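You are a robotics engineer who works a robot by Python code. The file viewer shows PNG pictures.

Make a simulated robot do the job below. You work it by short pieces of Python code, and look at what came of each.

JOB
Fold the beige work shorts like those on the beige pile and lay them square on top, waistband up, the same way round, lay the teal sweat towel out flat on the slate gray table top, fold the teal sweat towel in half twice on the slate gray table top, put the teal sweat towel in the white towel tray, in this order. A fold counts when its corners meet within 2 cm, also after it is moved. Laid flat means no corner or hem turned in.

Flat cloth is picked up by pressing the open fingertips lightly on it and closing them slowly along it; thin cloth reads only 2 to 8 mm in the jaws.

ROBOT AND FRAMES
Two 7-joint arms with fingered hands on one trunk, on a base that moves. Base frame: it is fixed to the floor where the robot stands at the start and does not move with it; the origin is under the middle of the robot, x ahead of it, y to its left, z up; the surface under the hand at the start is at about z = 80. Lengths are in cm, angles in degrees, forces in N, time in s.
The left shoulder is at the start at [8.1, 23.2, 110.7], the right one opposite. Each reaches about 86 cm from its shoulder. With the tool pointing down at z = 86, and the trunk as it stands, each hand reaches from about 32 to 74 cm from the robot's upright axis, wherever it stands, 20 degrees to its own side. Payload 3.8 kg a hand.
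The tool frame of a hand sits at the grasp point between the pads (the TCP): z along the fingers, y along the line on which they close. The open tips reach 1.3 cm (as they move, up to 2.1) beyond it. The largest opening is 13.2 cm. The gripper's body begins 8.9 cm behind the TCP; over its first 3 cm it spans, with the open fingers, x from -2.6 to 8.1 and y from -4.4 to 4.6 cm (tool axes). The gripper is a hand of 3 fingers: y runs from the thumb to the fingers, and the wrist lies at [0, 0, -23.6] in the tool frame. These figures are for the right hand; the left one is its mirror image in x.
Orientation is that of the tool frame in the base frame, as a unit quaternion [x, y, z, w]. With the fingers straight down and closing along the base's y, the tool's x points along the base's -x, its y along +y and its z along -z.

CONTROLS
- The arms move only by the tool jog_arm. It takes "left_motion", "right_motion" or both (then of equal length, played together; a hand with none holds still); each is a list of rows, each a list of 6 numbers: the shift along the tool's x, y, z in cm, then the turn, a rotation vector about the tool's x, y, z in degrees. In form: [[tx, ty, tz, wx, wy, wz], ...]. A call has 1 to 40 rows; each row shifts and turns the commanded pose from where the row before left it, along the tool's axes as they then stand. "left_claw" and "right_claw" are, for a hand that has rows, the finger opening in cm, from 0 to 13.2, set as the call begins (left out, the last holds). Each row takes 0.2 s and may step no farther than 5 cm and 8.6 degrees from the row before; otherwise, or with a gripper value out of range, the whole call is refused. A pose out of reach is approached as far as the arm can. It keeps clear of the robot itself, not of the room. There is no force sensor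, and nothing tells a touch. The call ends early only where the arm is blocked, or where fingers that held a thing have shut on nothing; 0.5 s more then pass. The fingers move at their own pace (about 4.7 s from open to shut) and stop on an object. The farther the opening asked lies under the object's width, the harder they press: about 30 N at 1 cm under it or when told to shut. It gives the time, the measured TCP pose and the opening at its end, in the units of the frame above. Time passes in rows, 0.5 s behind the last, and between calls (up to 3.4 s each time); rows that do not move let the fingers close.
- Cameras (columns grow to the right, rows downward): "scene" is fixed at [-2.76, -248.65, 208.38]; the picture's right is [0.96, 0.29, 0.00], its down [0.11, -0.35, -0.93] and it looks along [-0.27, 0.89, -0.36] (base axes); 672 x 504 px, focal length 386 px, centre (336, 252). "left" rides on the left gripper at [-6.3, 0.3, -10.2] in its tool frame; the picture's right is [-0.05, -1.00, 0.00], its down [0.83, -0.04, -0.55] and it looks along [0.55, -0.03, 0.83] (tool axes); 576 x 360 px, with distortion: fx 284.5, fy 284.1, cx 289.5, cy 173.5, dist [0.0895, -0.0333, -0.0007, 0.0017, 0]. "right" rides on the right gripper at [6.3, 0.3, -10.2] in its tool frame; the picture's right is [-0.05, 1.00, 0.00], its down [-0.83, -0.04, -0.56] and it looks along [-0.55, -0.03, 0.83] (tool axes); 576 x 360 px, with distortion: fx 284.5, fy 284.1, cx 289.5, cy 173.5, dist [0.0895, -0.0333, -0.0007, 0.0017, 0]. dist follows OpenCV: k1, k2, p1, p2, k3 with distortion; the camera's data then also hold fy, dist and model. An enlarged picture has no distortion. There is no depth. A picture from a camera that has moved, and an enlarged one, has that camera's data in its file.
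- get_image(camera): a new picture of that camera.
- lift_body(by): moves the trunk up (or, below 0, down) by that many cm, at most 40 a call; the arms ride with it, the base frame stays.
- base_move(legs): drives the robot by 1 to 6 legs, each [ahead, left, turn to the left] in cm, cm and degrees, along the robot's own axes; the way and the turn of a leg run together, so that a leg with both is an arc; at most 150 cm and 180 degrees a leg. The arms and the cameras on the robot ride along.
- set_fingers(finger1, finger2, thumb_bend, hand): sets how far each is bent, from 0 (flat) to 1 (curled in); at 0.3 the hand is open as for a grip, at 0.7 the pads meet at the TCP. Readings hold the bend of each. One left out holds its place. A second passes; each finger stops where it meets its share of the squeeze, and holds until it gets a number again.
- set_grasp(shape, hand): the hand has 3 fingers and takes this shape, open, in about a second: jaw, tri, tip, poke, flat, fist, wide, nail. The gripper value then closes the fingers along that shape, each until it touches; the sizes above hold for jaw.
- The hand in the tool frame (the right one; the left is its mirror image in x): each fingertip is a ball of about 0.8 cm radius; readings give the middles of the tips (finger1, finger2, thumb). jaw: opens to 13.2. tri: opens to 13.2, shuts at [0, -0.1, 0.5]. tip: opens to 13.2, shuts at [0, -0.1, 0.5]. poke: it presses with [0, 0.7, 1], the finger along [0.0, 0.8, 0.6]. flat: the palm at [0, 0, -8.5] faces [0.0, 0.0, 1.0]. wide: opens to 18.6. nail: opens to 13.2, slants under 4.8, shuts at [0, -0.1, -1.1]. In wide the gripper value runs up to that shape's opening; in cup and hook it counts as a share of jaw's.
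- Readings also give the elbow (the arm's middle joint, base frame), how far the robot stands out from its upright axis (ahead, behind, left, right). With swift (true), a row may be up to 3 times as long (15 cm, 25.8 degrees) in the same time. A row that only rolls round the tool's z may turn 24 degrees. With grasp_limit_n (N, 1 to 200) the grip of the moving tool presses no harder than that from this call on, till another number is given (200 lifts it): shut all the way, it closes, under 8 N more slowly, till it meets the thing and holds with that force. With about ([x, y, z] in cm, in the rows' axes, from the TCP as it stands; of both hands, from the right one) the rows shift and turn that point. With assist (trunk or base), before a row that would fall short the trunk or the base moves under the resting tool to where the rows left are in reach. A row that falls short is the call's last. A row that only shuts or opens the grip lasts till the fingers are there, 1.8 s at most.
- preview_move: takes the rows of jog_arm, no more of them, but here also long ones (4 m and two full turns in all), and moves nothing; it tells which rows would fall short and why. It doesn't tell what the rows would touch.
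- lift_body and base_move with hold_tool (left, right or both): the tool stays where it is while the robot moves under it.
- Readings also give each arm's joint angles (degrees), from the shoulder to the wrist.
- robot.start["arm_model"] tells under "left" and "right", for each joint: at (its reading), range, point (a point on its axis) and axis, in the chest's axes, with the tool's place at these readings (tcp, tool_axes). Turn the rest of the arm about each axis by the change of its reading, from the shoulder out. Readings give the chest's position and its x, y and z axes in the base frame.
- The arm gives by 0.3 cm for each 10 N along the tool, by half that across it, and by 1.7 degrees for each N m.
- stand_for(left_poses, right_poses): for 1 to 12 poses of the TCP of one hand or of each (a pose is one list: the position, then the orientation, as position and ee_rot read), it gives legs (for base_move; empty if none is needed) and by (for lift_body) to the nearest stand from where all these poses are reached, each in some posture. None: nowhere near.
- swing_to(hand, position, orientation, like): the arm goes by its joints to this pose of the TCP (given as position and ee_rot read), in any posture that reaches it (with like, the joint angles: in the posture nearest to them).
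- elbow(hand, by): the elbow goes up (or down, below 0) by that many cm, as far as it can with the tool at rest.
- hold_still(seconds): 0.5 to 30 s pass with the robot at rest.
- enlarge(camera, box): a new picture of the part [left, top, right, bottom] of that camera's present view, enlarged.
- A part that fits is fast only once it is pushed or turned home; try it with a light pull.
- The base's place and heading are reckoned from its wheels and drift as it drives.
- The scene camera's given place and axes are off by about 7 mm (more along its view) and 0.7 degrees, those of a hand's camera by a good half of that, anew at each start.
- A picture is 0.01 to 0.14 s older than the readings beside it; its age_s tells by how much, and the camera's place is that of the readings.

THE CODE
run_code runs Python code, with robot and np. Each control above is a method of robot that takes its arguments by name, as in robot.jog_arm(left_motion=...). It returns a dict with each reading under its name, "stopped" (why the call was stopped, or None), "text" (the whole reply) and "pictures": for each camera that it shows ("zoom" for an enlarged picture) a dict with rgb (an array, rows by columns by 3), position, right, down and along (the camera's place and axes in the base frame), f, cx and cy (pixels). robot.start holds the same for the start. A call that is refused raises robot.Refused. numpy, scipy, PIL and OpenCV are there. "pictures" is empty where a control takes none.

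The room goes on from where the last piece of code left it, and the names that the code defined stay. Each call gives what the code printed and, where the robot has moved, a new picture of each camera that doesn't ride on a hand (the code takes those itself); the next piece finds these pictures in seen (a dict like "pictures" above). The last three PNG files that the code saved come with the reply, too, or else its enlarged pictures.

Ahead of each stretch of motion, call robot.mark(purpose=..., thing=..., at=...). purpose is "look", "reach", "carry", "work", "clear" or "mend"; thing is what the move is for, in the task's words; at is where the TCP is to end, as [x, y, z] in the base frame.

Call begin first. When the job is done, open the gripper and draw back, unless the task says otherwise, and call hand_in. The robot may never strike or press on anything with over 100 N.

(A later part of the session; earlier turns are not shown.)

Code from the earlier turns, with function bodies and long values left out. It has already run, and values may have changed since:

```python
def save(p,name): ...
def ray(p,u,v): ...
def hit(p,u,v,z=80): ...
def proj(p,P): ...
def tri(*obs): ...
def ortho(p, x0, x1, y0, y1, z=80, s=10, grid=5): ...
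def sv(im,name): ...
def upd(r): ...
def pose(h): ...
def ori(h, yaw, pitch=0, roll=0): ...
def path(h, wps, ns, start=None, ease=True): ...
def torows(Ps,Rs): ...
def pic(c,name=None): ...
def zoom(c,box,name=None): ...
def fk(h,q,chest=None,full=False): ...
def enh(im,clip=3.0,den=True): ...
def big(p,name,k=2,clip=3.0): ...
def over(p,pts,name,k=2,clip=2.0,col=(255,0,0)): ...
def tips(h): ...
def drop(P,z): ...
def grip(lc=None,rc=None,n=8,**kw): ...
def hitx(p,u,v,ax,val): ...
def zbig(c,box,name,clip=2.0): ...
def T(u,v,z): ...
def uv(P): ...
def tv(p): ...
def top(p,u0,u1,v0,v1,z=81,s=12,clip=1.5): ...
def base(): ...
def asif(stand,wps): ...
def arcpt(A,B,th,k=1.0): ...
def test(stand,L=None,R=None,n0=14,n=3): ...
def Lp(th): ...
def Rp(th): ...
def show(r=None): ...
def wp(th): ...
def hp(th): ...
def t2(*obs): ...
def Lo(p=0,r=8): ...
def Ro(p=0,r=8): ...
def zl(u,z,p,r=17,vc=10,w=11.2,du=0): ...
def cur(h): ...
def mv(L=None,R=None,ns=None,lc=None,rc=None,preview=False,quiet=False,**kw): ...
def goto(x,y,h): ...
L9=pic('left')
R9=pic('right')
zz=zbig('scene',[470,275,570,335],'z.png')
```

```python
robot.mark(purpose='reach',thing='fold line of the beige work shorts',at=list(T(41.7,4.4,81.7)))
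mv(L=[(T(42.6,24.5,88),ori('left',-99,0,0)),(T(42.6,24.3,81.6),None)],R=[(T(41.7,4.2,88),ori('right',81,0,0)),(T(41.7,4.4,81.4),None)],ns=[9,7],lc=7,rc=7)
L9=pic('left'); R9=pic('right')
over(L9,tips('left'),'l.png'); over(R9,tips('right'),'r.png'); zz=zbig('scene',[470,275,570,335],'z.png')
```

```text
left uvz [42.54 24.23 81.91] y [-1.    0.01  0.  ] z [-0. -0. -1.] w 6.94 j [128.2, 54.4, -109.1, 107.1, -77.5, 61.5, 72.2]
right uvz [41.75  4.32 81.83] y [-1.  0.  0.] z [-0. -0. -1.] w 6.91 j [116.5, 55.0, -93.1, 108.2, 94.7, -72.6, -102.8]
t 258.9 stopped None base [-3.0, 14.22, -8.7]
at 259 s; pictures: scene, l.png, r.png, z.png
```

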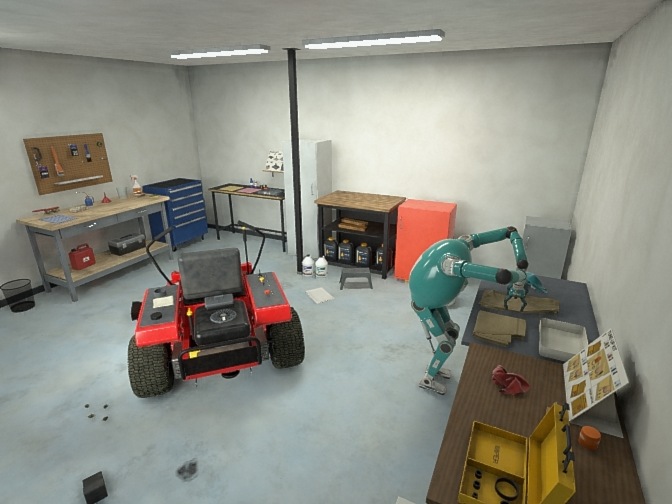

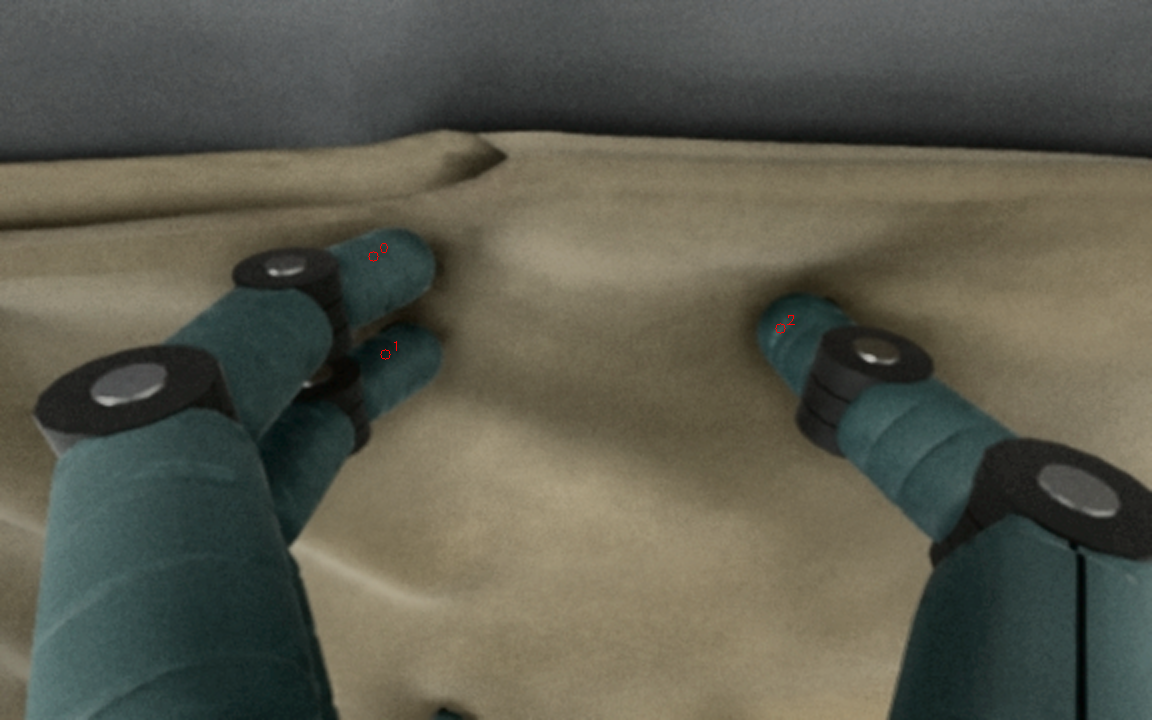

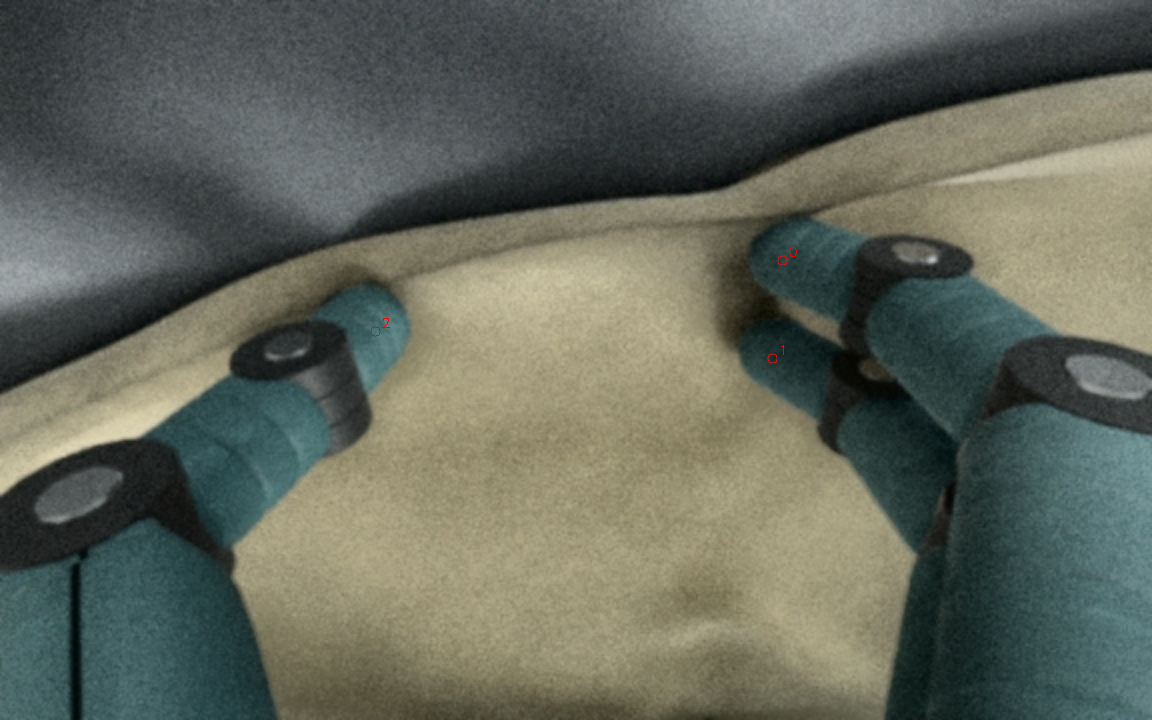

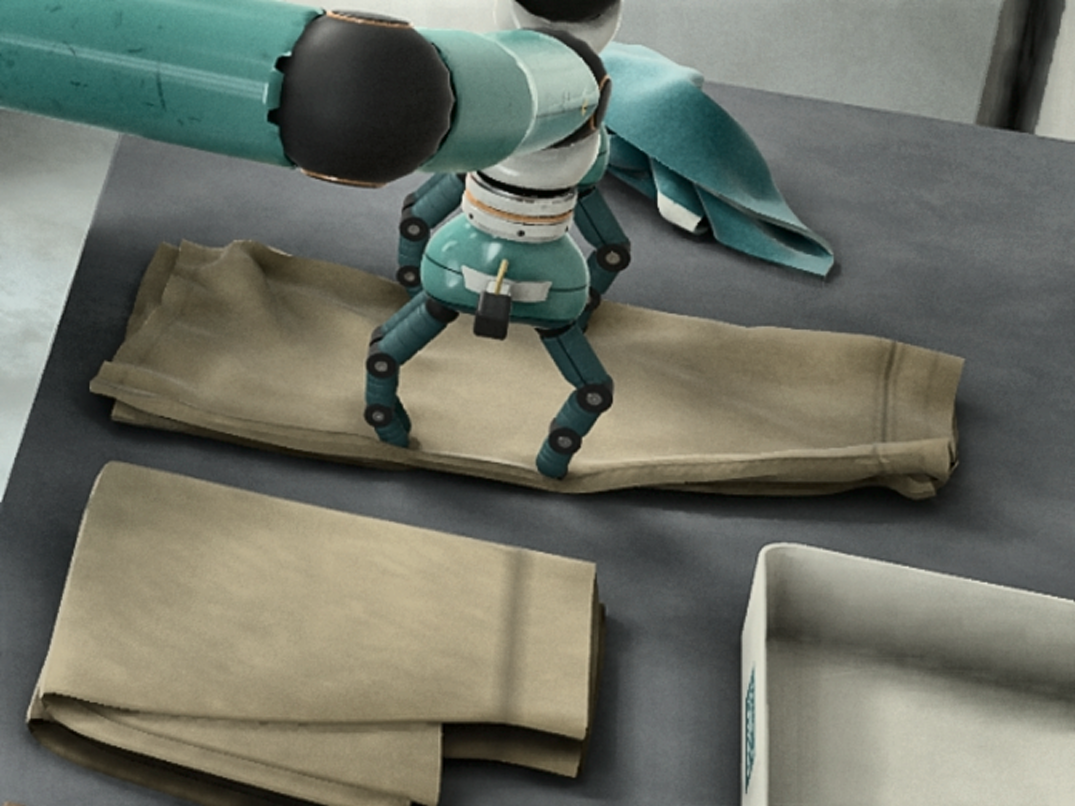

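```python
grip(0,0,n=3)
zz0=zbig('scene',[470,275,570,335],'z0.png')
robot.mark(purpose='work',thing='fold the beige work shorts at the crotch',at=list(T(42,4.4,112)))
mv(L=[(T(42.6,24.3,89),None)],R=[(T(41.9,4.4,89),None)],ns=[8])
L9=pic('left'); R9=pic('right')
over(L9,[],'l.png'); over(R9,[],'r.png'); zz=zbig('scene',[470,275,570,335],'z.png')
```

```text
left uvz [42.48 24.15 81.89] y [-1.  0.  0.] z [-0. -0. -1.] w 1.63 j [128.3, 54.4, -109.1, 107.2, -77.5, 61.5, 72.4]
right uvz [41.66  4.4  81.76] y [-1.  0.  0.] z [-0.  0. -1.] w 1.57 j [116.6, 54.9, -93.1, 108.4, 94.6, -72.5, -102.5]
t 263.3 stopped None base [-3.0, 14.22, -8.7]
left uvz [42.53 24.22 88.99] y [-1.  0. -0.] z [ 0. -0. -1.] w 1.34 j [134.8, 57.9, -105.8, 107.8, -70.6, 68.5, 69.6]
right uvz [41.93  4.32 89.04] y [-1.  0. -0.] z [ 0. -0. -1.] w 1.12 j [123.3, 57.8, -89.5, 108.5, 102.2, -78.7, -104.5]
t 265.3 stopped None base [-2.99, 14.22, -8.7]
at 265 s; pictures: scene, l.png, r.png, z.png
```

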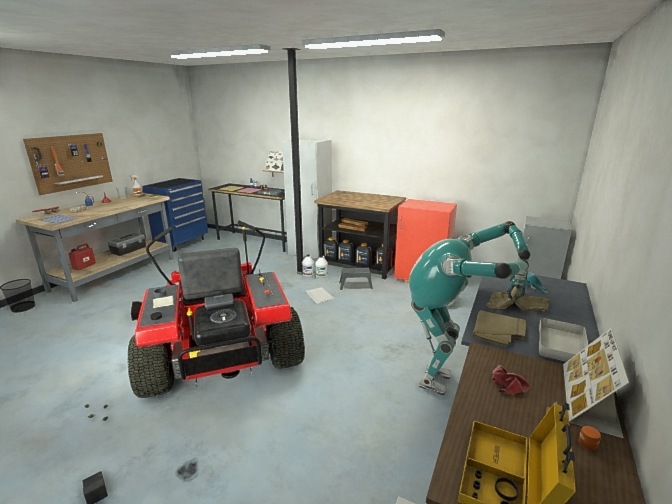

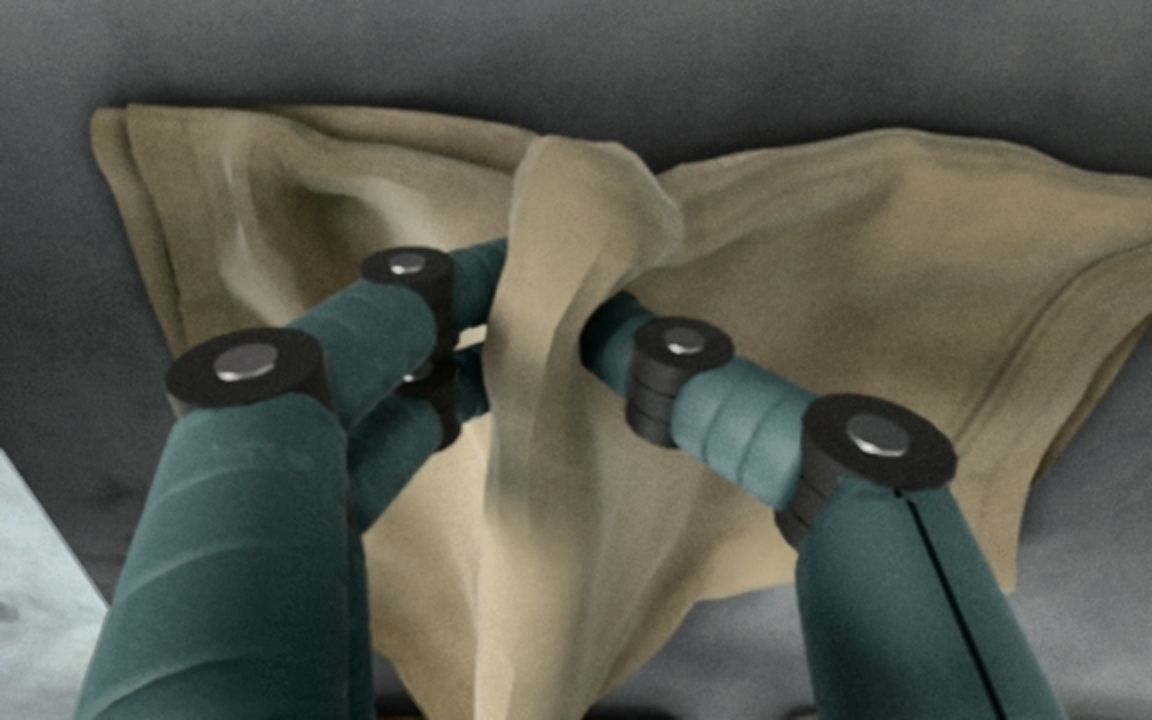

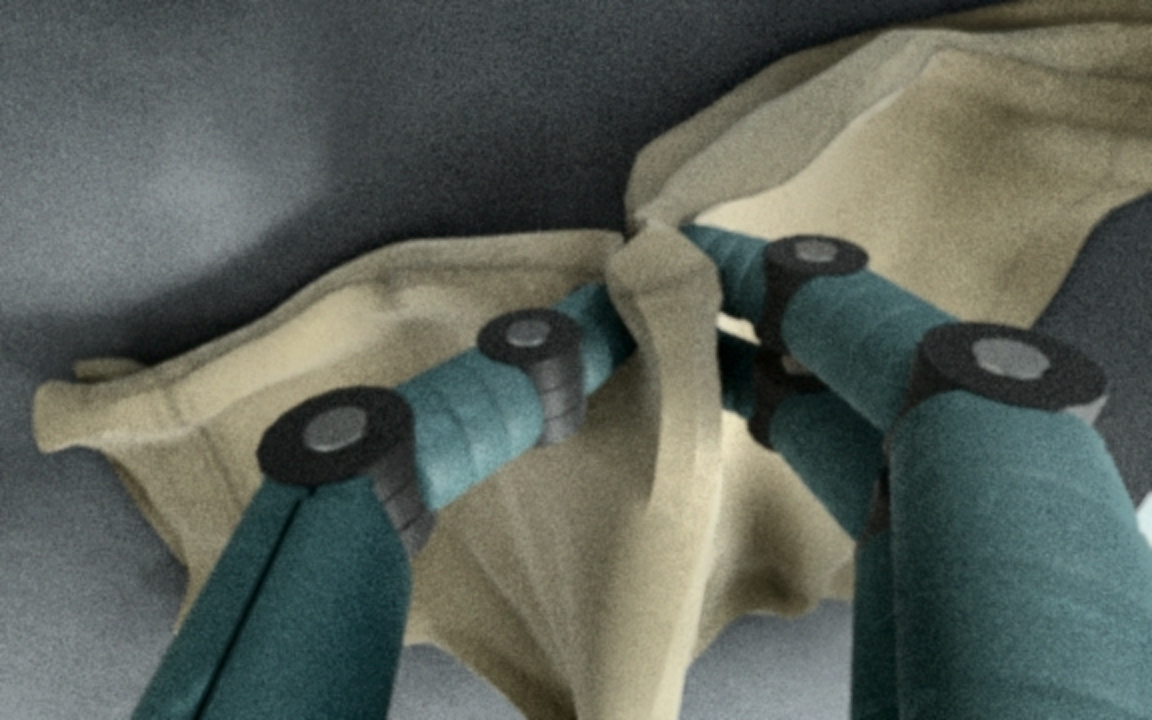

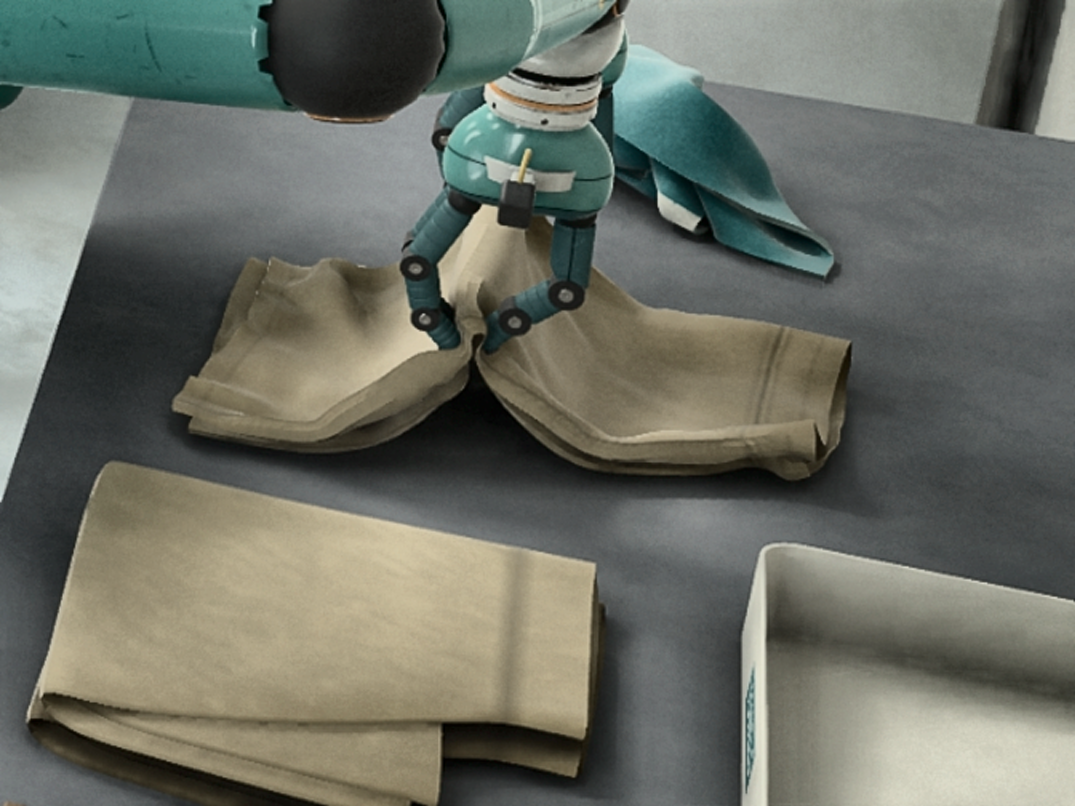

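```python
def yl(u,z,lean=0,vl=24.3,vr=4.3,du=0.6): return (T(u+du/2,vl,z),ori('left',-99,0,lean)),(T(u-du/2,vr,z),ori('right',81,0,-lean))
seq=[yl(43,102,3),yl(46,113,8,du=0.3)]
mv(L=[s[0] for s in seq],R=[s[1] for s in seq],ns=[9,9])
L9=pic('left'); R9=pic('right')
over(L9,[],'l.png'); over(R9,[],'r.png'); zz=zbig('scene',[475,240,575,330],'z.png')
```

```text
left uvz [ 46.15  24.27 112.95] y [-0.99  0.   -0.14] z [ 0.14 -0.   -0.99] w 1.28 j [154.3, 58.3, -97.2, 87.0, -58.7, 92.8, 57.7]
right uvz [ 45.81   4.31 113.05] y [-0.99  0.01 -0.14] z [ 0.14 -0.   -0.99] w 1.09 j [144.2, 56.7, -80.7, 86.7, 113.6, -101.0, -116.1]
t 269.4 stopped None base [-2.99, 14.23, -8.7]
at 270 s; pictures: scene, l.png, r.png, z.png
```

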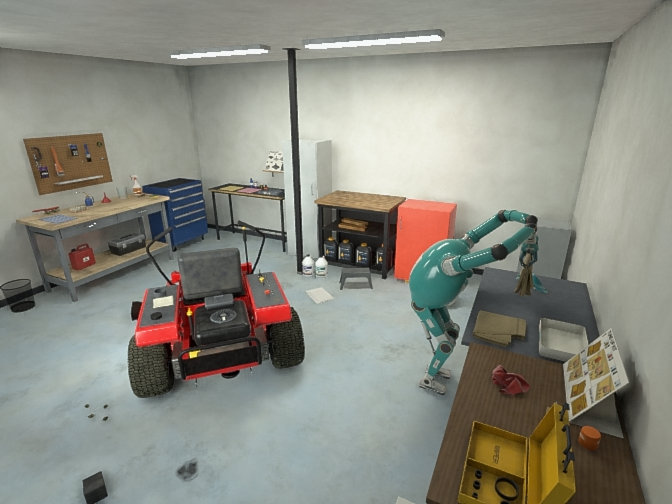

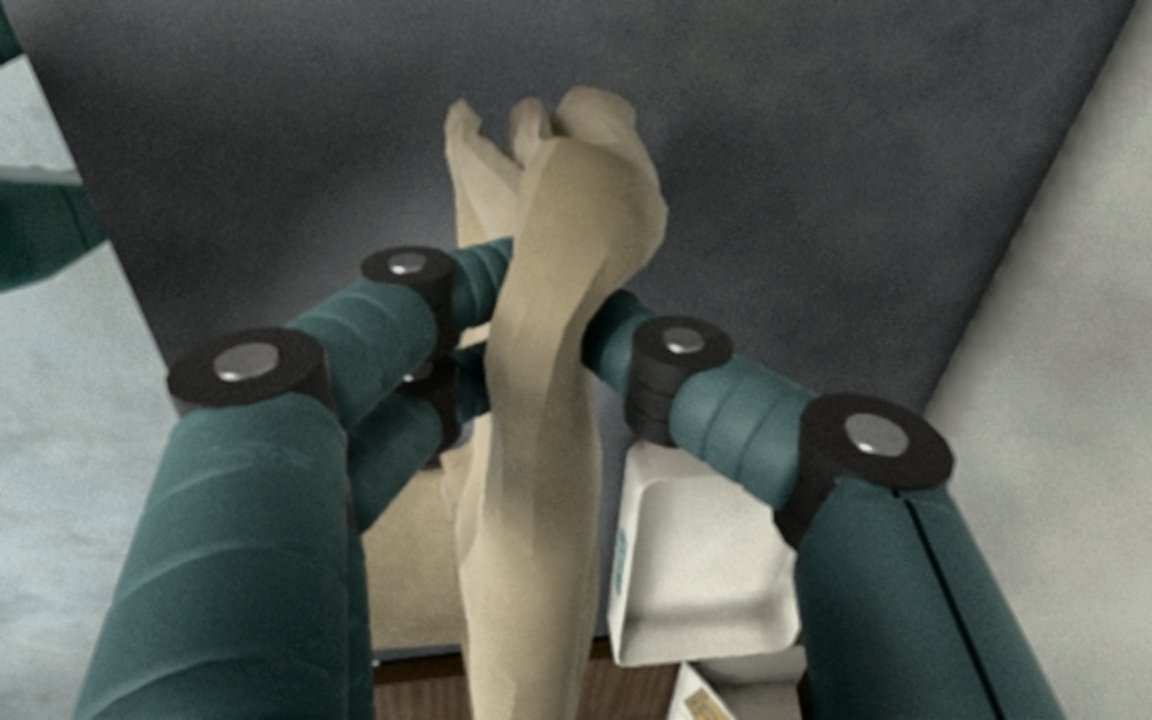

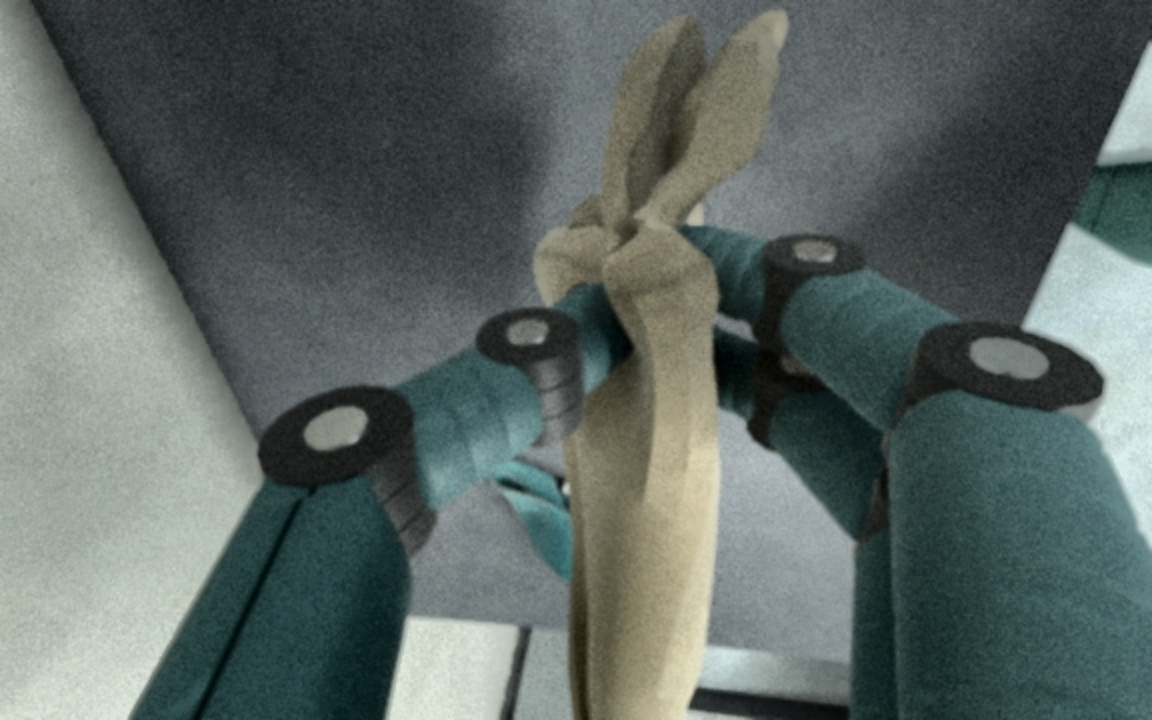

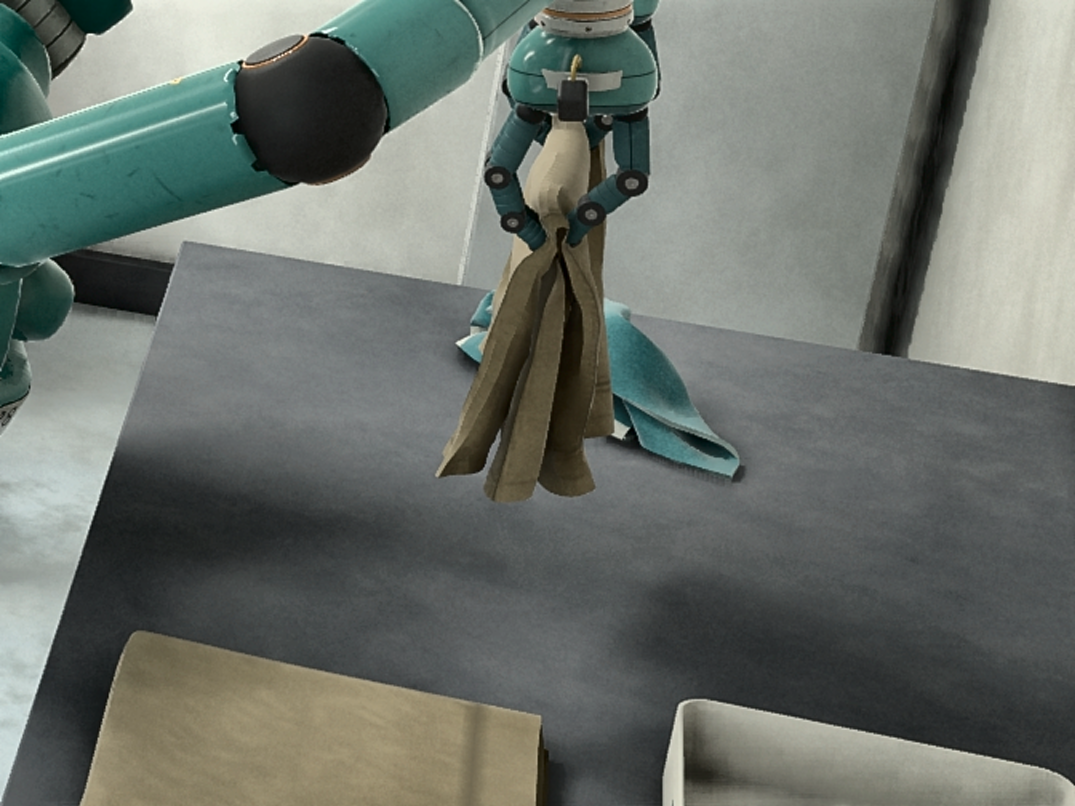

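```python
show()
ps=pic('scene')
zbig('scene',[440,240,600,360],'a.png',2.0)
```

```text
left uvz [ 46.15  24.27 112.95] y [-0.99  0.   -0.14] z [ 0.14 -0.   -0.99] w 1.28 j [154.3, 58.3, -97.2, 87.0, -58.7, 92.8, 57.7]
right uvz [ 45.81   4.31 113.05] y [-0.99  0.01 -0.14] z [ 0.14 -0.   -0.99] w 1.09 j [144.2, 56.7, -80.7, 86.7, 113.6, -101.0, -116.1]
t 269.4 stopped None base [-2.99, 14.23, -8.7]
at 271 s; pictures: a.png
```

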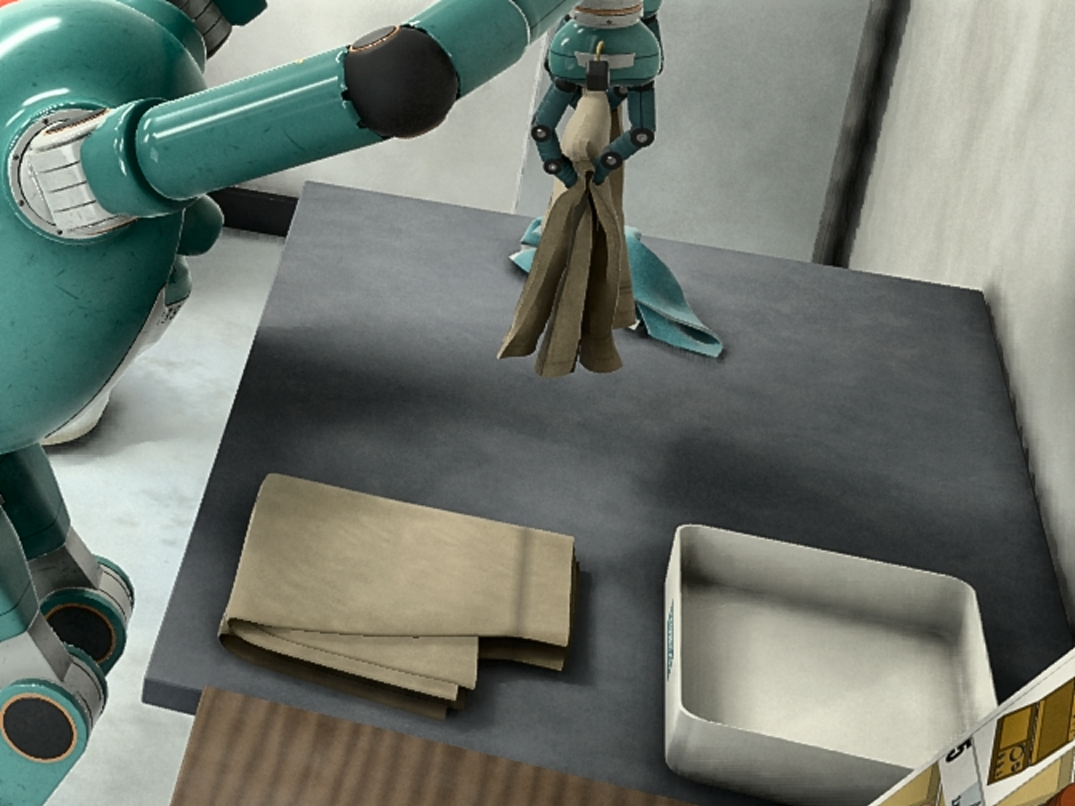

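```python
def yp(u,z,lean): return yl(u,z,lean,vl=-13.7,vr=-33.7,du=0.6)
W=[yp(*a) for a in [(52,106,10),(51.5,103.2,18),(49,99.8,25),(43,97.5,30),(35,92.5,30),(29,87.5,30),(26.5,85.3,30),(24,92,20)]]
for su in (-5,-9,-13,-17):
    st=T(su,-23.7,0)
    test((st[0],st[1],-9),L=[w[0] for w in W],R=[w[1] for w in W],n0=10,n=3)
print(uv(np.r_[base()[:2],0]))
pl=pic('left');pr=pic('right')
sv(np.hstack([enh(pl['rgb'],2,False),enh(pr['rgb'],2,False)]),'b.png')
```

```text
(np.float64(-8.566906227164466), np.float64(-22.65608345886311), -9) L R ['left hand would fall short: row 22, 23, 24, 25, 26, 27, 28 (row 22: joint 4 at its end (1 is at the shoulder); short by 0.8 cm and 0.0 degrees; the la', 'right hand would fall short: row 22, 23, 24, 25, 26, 27, 28 (row 22: joint 4 at its end (1 is at the shoulder); short by 1.6 cm and 0.0 degrees; the l']
(np.float64(-12.519819752950678), np.float64(-22.044140113726957), -9) L R ['left hand would fall short: row 24, 25, 26, 27, 28 (row 24: joint 1, 4 at its end (1 is at the shoulder); short by 1.4 cm and 0.0 degrees; the last po', 'right hand would fall short: row 24, 25, 26, 27, 28 (row 24: joint 4 at its end (1 is at the shoulder); short by 2.6 cm and 0.0 degrees; the last pose']
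(np.float64(-16.47273327873689), np.float64(-21.432196768590806), -9) L R ['left hand would fall short: row 28, 29, 30 (row 28: joint 1, 3, 4 at its end (1 is at the shoulder); short by 0.6 cm and 0.0 degrees; another posture ', 'right hand would fall short: row 28, 29, 30 (row 28: joint 1, 3, 4 at its end (1 is at the shoulder); short by 0.9 cm and 0.0 degrees; another posture']
(np.float64(-20.425646804523097), np.float64(-20.820253423454652), -9) L R ['every row is in reach']
[-5.13 13.61  0.  ]
at 271 s; pictures: scene, b.png
```

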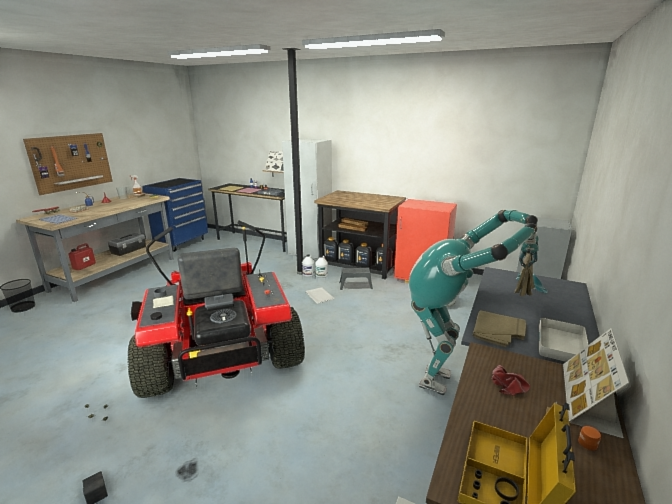

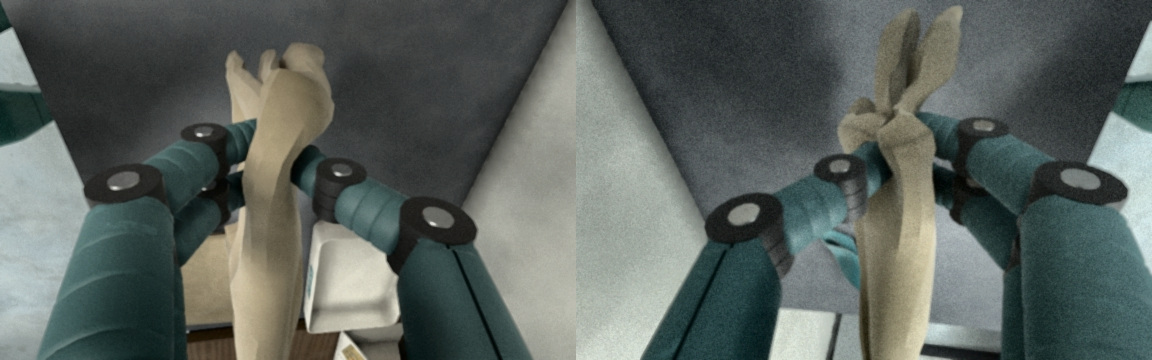

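```python
st=T(-17,-23.7,0)
robot.mark(purpose='carry',thing='beige work shorts',at=[float(x) for x in T(52,-13.7,107)])
goto(st[0],st[1],-9)
show()
w=yp(51.5,107,10)
mv(L=[w[0]],R=[w[1]],ns=[10])
zbig('scene',[460,270,580,360],'a.png',2.0)
pl=pic('left');pr=pic('right')
sv(np.hstack([enh(pl['rgb'],2,False),enh(pr['rgb'],2,False)]),'b.png')
```

```text
left uvz [ 34.45 -12.01 112.94] y [-0.99  0.01 -0.14] z [ 0.14 -0.   -0.99] w 1.28 j [154.2, 58.3, -97.2, 87.0, -58.7, 92.8, 57.8]
right uvz [ 34.06 -31.99 113.02] y [-0.99  0.01 -0.14] z [ 0.14 -0.   -0.99] w 1.09 j [144.2, 56.6, -80.7, 86.7, 113.6, -101.0, -116.1]
t 275.1 stopped None base [-20.12, -19.42, -8.9]
left uvz [ 34.45 -12.01 112.94] y [-0.99  0.01 -0.14] z [ 0.14 -0.   -0.99] w 1.28 j [154.2, 58.3, -97.2, 87.0, -58.7, 92.8, 57.8]
right uvz [ 34.06 -31.99 113.02] y [-0.99  0.01 -0.14] z [ 0.14 -0.   -0.99] w 1.09 j [144.2, 56.6, -80.7, 86.7, 113.6, -101.0, -116.1]
t 275.1 stopped None base [-20.12, -19.42, -8.9]
left uvz [ 51.82 -13.81 106.98] y [-0.98  0.   -0.18] z [ 0.18 -0.   -0.98] w 1.28 j [139.0, 31.0, -98.2, 31.3, -66.1, 92.9, 28.6]
right uvz [ 51.18 -33.81 106.98] y [-0.99  0.   -0.17] z [ 0.17 -0.   -0.99] w 1.09 j [134.9, 36.9, -84.3, 39.3, 101.6, -96.3, -147.9]
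t 277.7 stopped None base [-20.13, -19.45, -8.9]
at 278 s; pictures: scene, a.png, b.png
```

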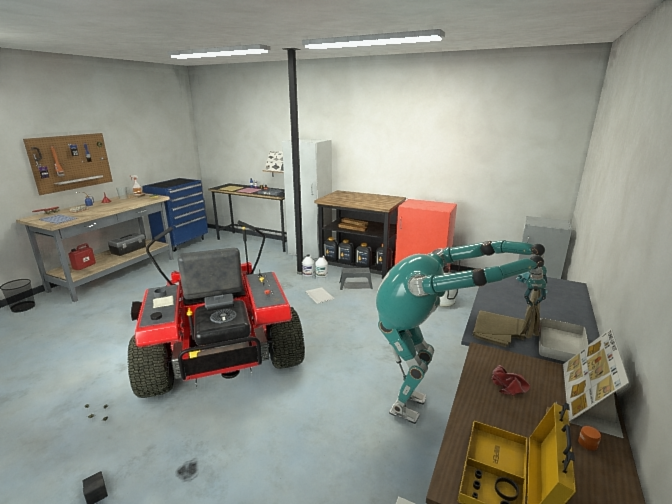

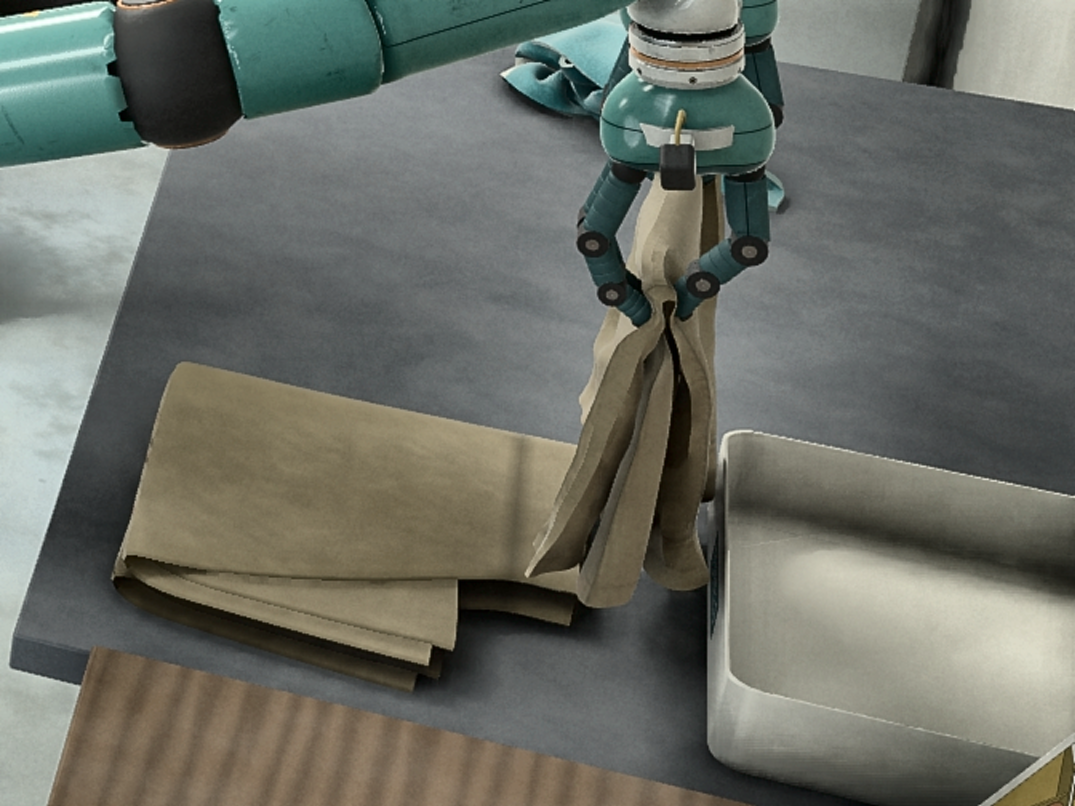

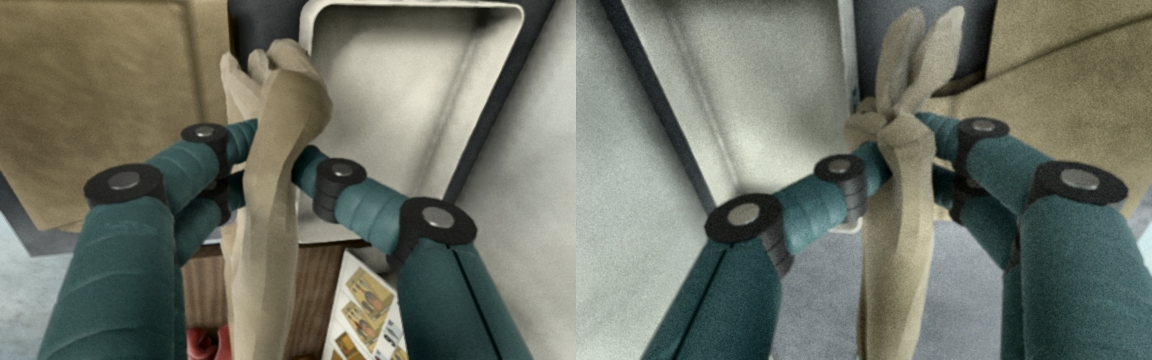

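```python
a=top(pl,15,65,-45,0,z=83.3,s=13); b=top(pr,15,65,-45,0,z=83.3,s=13)
print(a.shape)
sv(np.hstack([a,b]),'a.png')
```

```text
(650, 585, 3)
at 278 s; pictures: a.png
```

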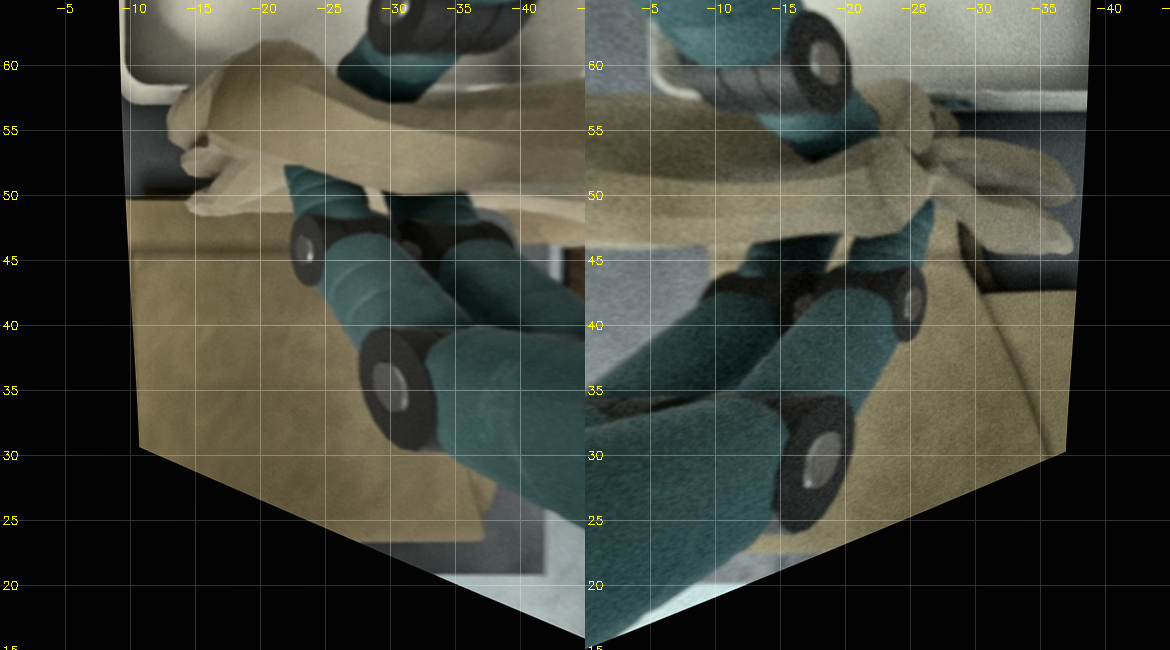

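```python
def yp(u,z,lean): return yl(u,z,lean,vl=-13.5,vr=-33.5,du=0.6)
W=[yp(*a) for a in [(51,103.5,12),(48.5,100,20),(43,97.3,28),(35.5,92.5,30),(29.5,88,30)]]
robot.mark(purpose='carry',thing='beige work shorts',at=[float(x) for x in T(29.5,-13.5,88)])
mv(L=[w[0] for w in W],R=[w[1] for w in W],ns=[4,4,4,5,6])
zbig('scene',[460,290,550,357],'a.png',2.0)
pl=pic('left');pr=pic('right')
sv(np.hstack([enh(pl['rgb'],2,False),enh(pr['rgb'],2,False)]),'b.png')
```

```text
left uvz [ 29.82 -13.57  87.98] y [-0.87  0.   -0.5 ] z [ 0.5  -0.   -0.87] w 1.22 j [140.6, 55.3, -113.2, 133.5, -114.8, 64.8, 114.4]
right uvz [ 29.25 -33.63  88.02] y [-0.87  0.01 -0.5 ] z [ 0.5  -0.   -0.87] w 1.06 j [124.0, 62.6, -95.2, 136.3, 63.4, -77.4, -73.1]
t 283.3 stopped None base [-20.13, -19.45, -8.9]
at 284 s; pictures: scene, a.png, b.png
```

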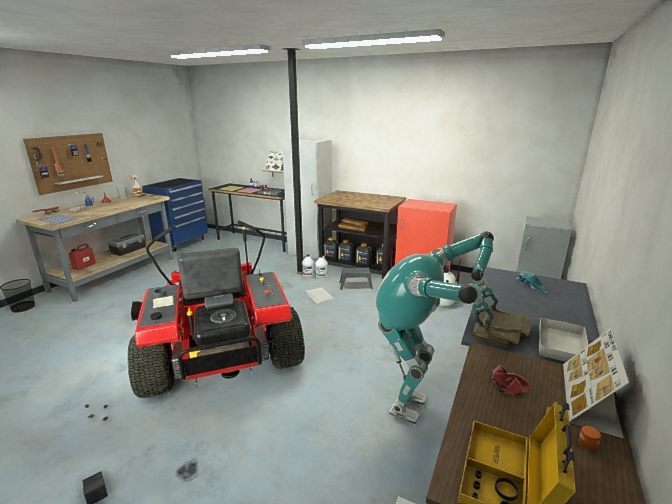

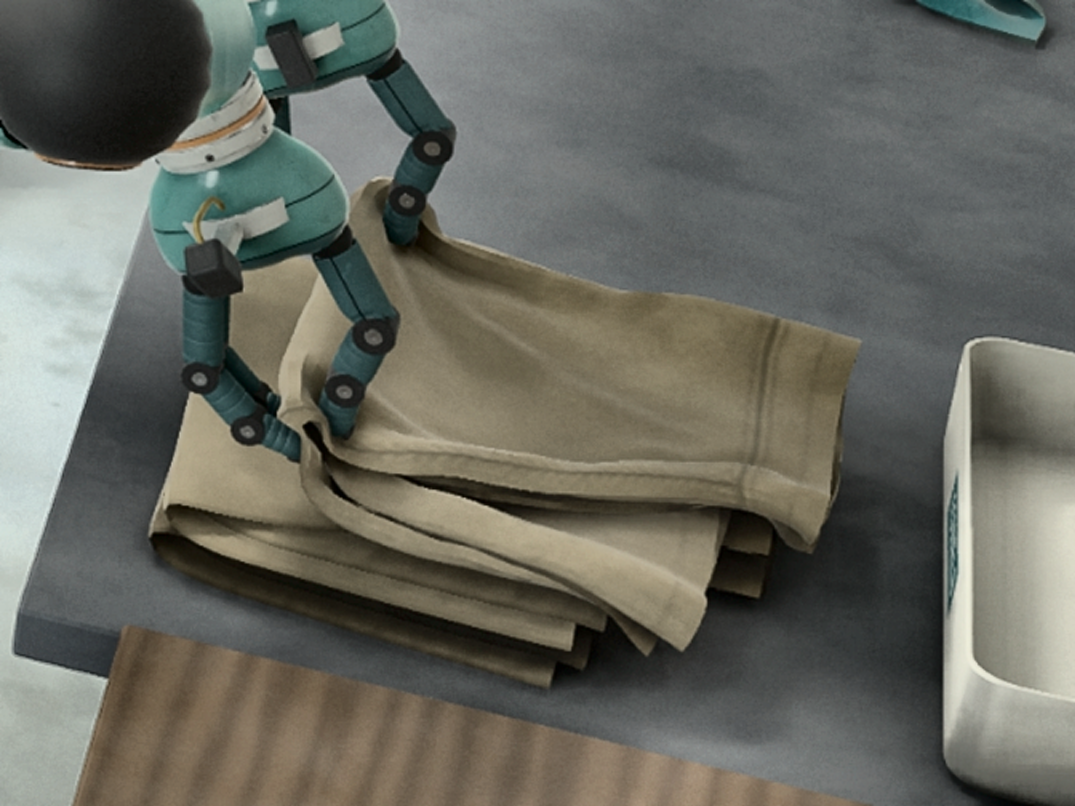

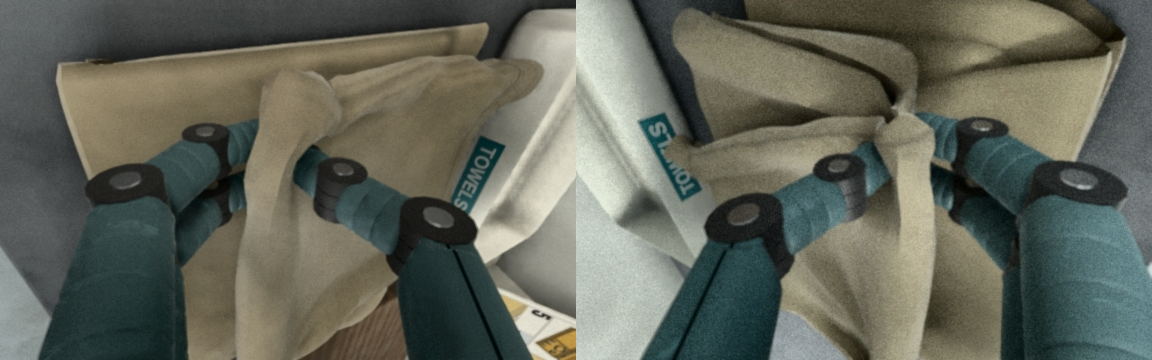

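```python
zs=zoom('scene',[460,290,550,357])
a=top(pl,15,65,-45,0,z=84.5,s=12); b=top(pr,15,65,-45,0,z=84.5,s=12); 
sv(np.hstack([a,b]),'a.png')
sv(top(zs,15,65,-45,0,z=84.5,s=18),'b.png')
over(pl,[T(49.7,-10,83.3),T(23.3,-10,83.3),T(36,-10,83.3),T(36,-12,85),T(45,-12,85),T(52,-12,85)],'c.png')
```

```text
at 287 s; pictures: a.png, b.png, c.png
```

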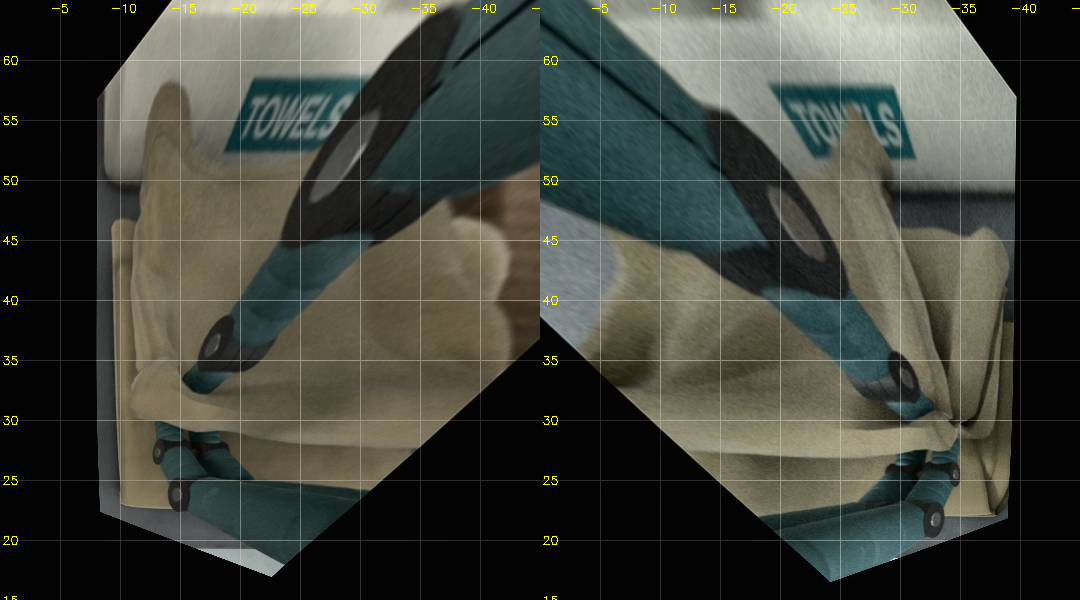

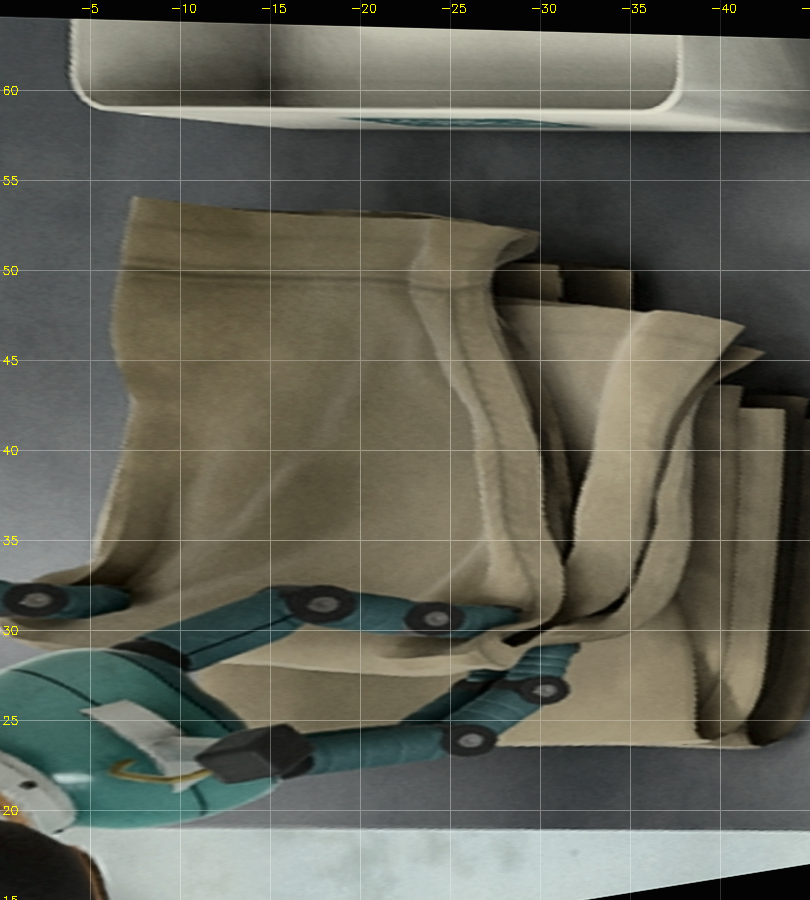

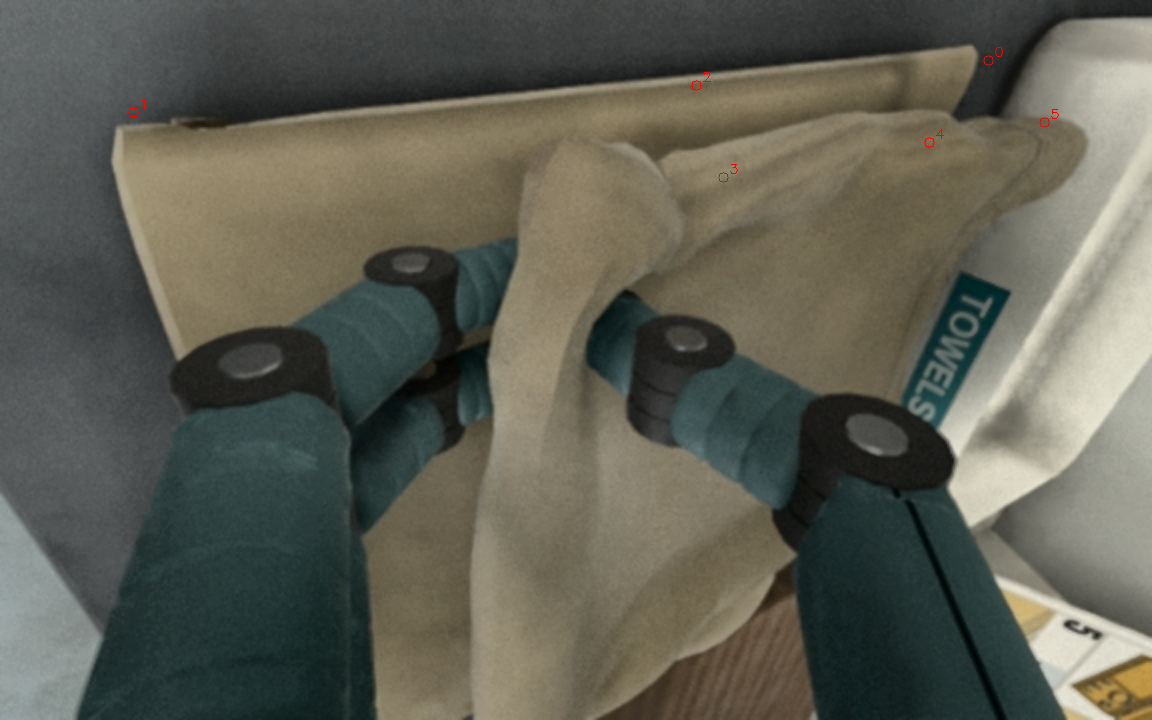

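```python
def yp(u,z,lean,dv=0): return yl(u,z,lean,vl=-13.5+dv,vr=-33.5+dv,du=0.2)
W=[yp(*a) for a in [(27.5,86.8,33,0.8),(25.8,85.8,36,0.9)]]
robot.mark(purpose='carry',thing='beige work shorts',at=[float(x) for x in T(25.8,-12.6,85.8)])
mv(L=[w[0] for w in W],R=[w[1] for w in W],ns=[3,4])
zs=zbig('scene',[460,290,550,357],'a.png',2.0)
pl=pic('left');pr=pic('right')
sv(np.hstack([enh(pl['rgb'],2,False),enh(pr['rgb'],2,False)]),'b.png')
sv(top(zs,15,65,-45,0,z=84.5,s=18),'c.png')
```

```text
left uvz [ 25.92 -12.69  85.87] y [-0.81  0.   -0.58] z [ 0.58 -0.   -0.81] w 1.22 j [138.8, 50.9, -117.1, 143.7, -128.9, 72.6, 132.1]
right uvz [ 25.71 -32.71  85.9 ] y [-0.81  0.   -0.59] z [ 0.59  0.   -0.81] w 1.06 j [149.6, 44.5, -128.6, 143.9, 49.4, -63.3, -38.7]
t 289.3 stopped None base [-20.14, -19.45, -8.9]
at 290 s; pictures: scene, a.png, b.png, c.png
```

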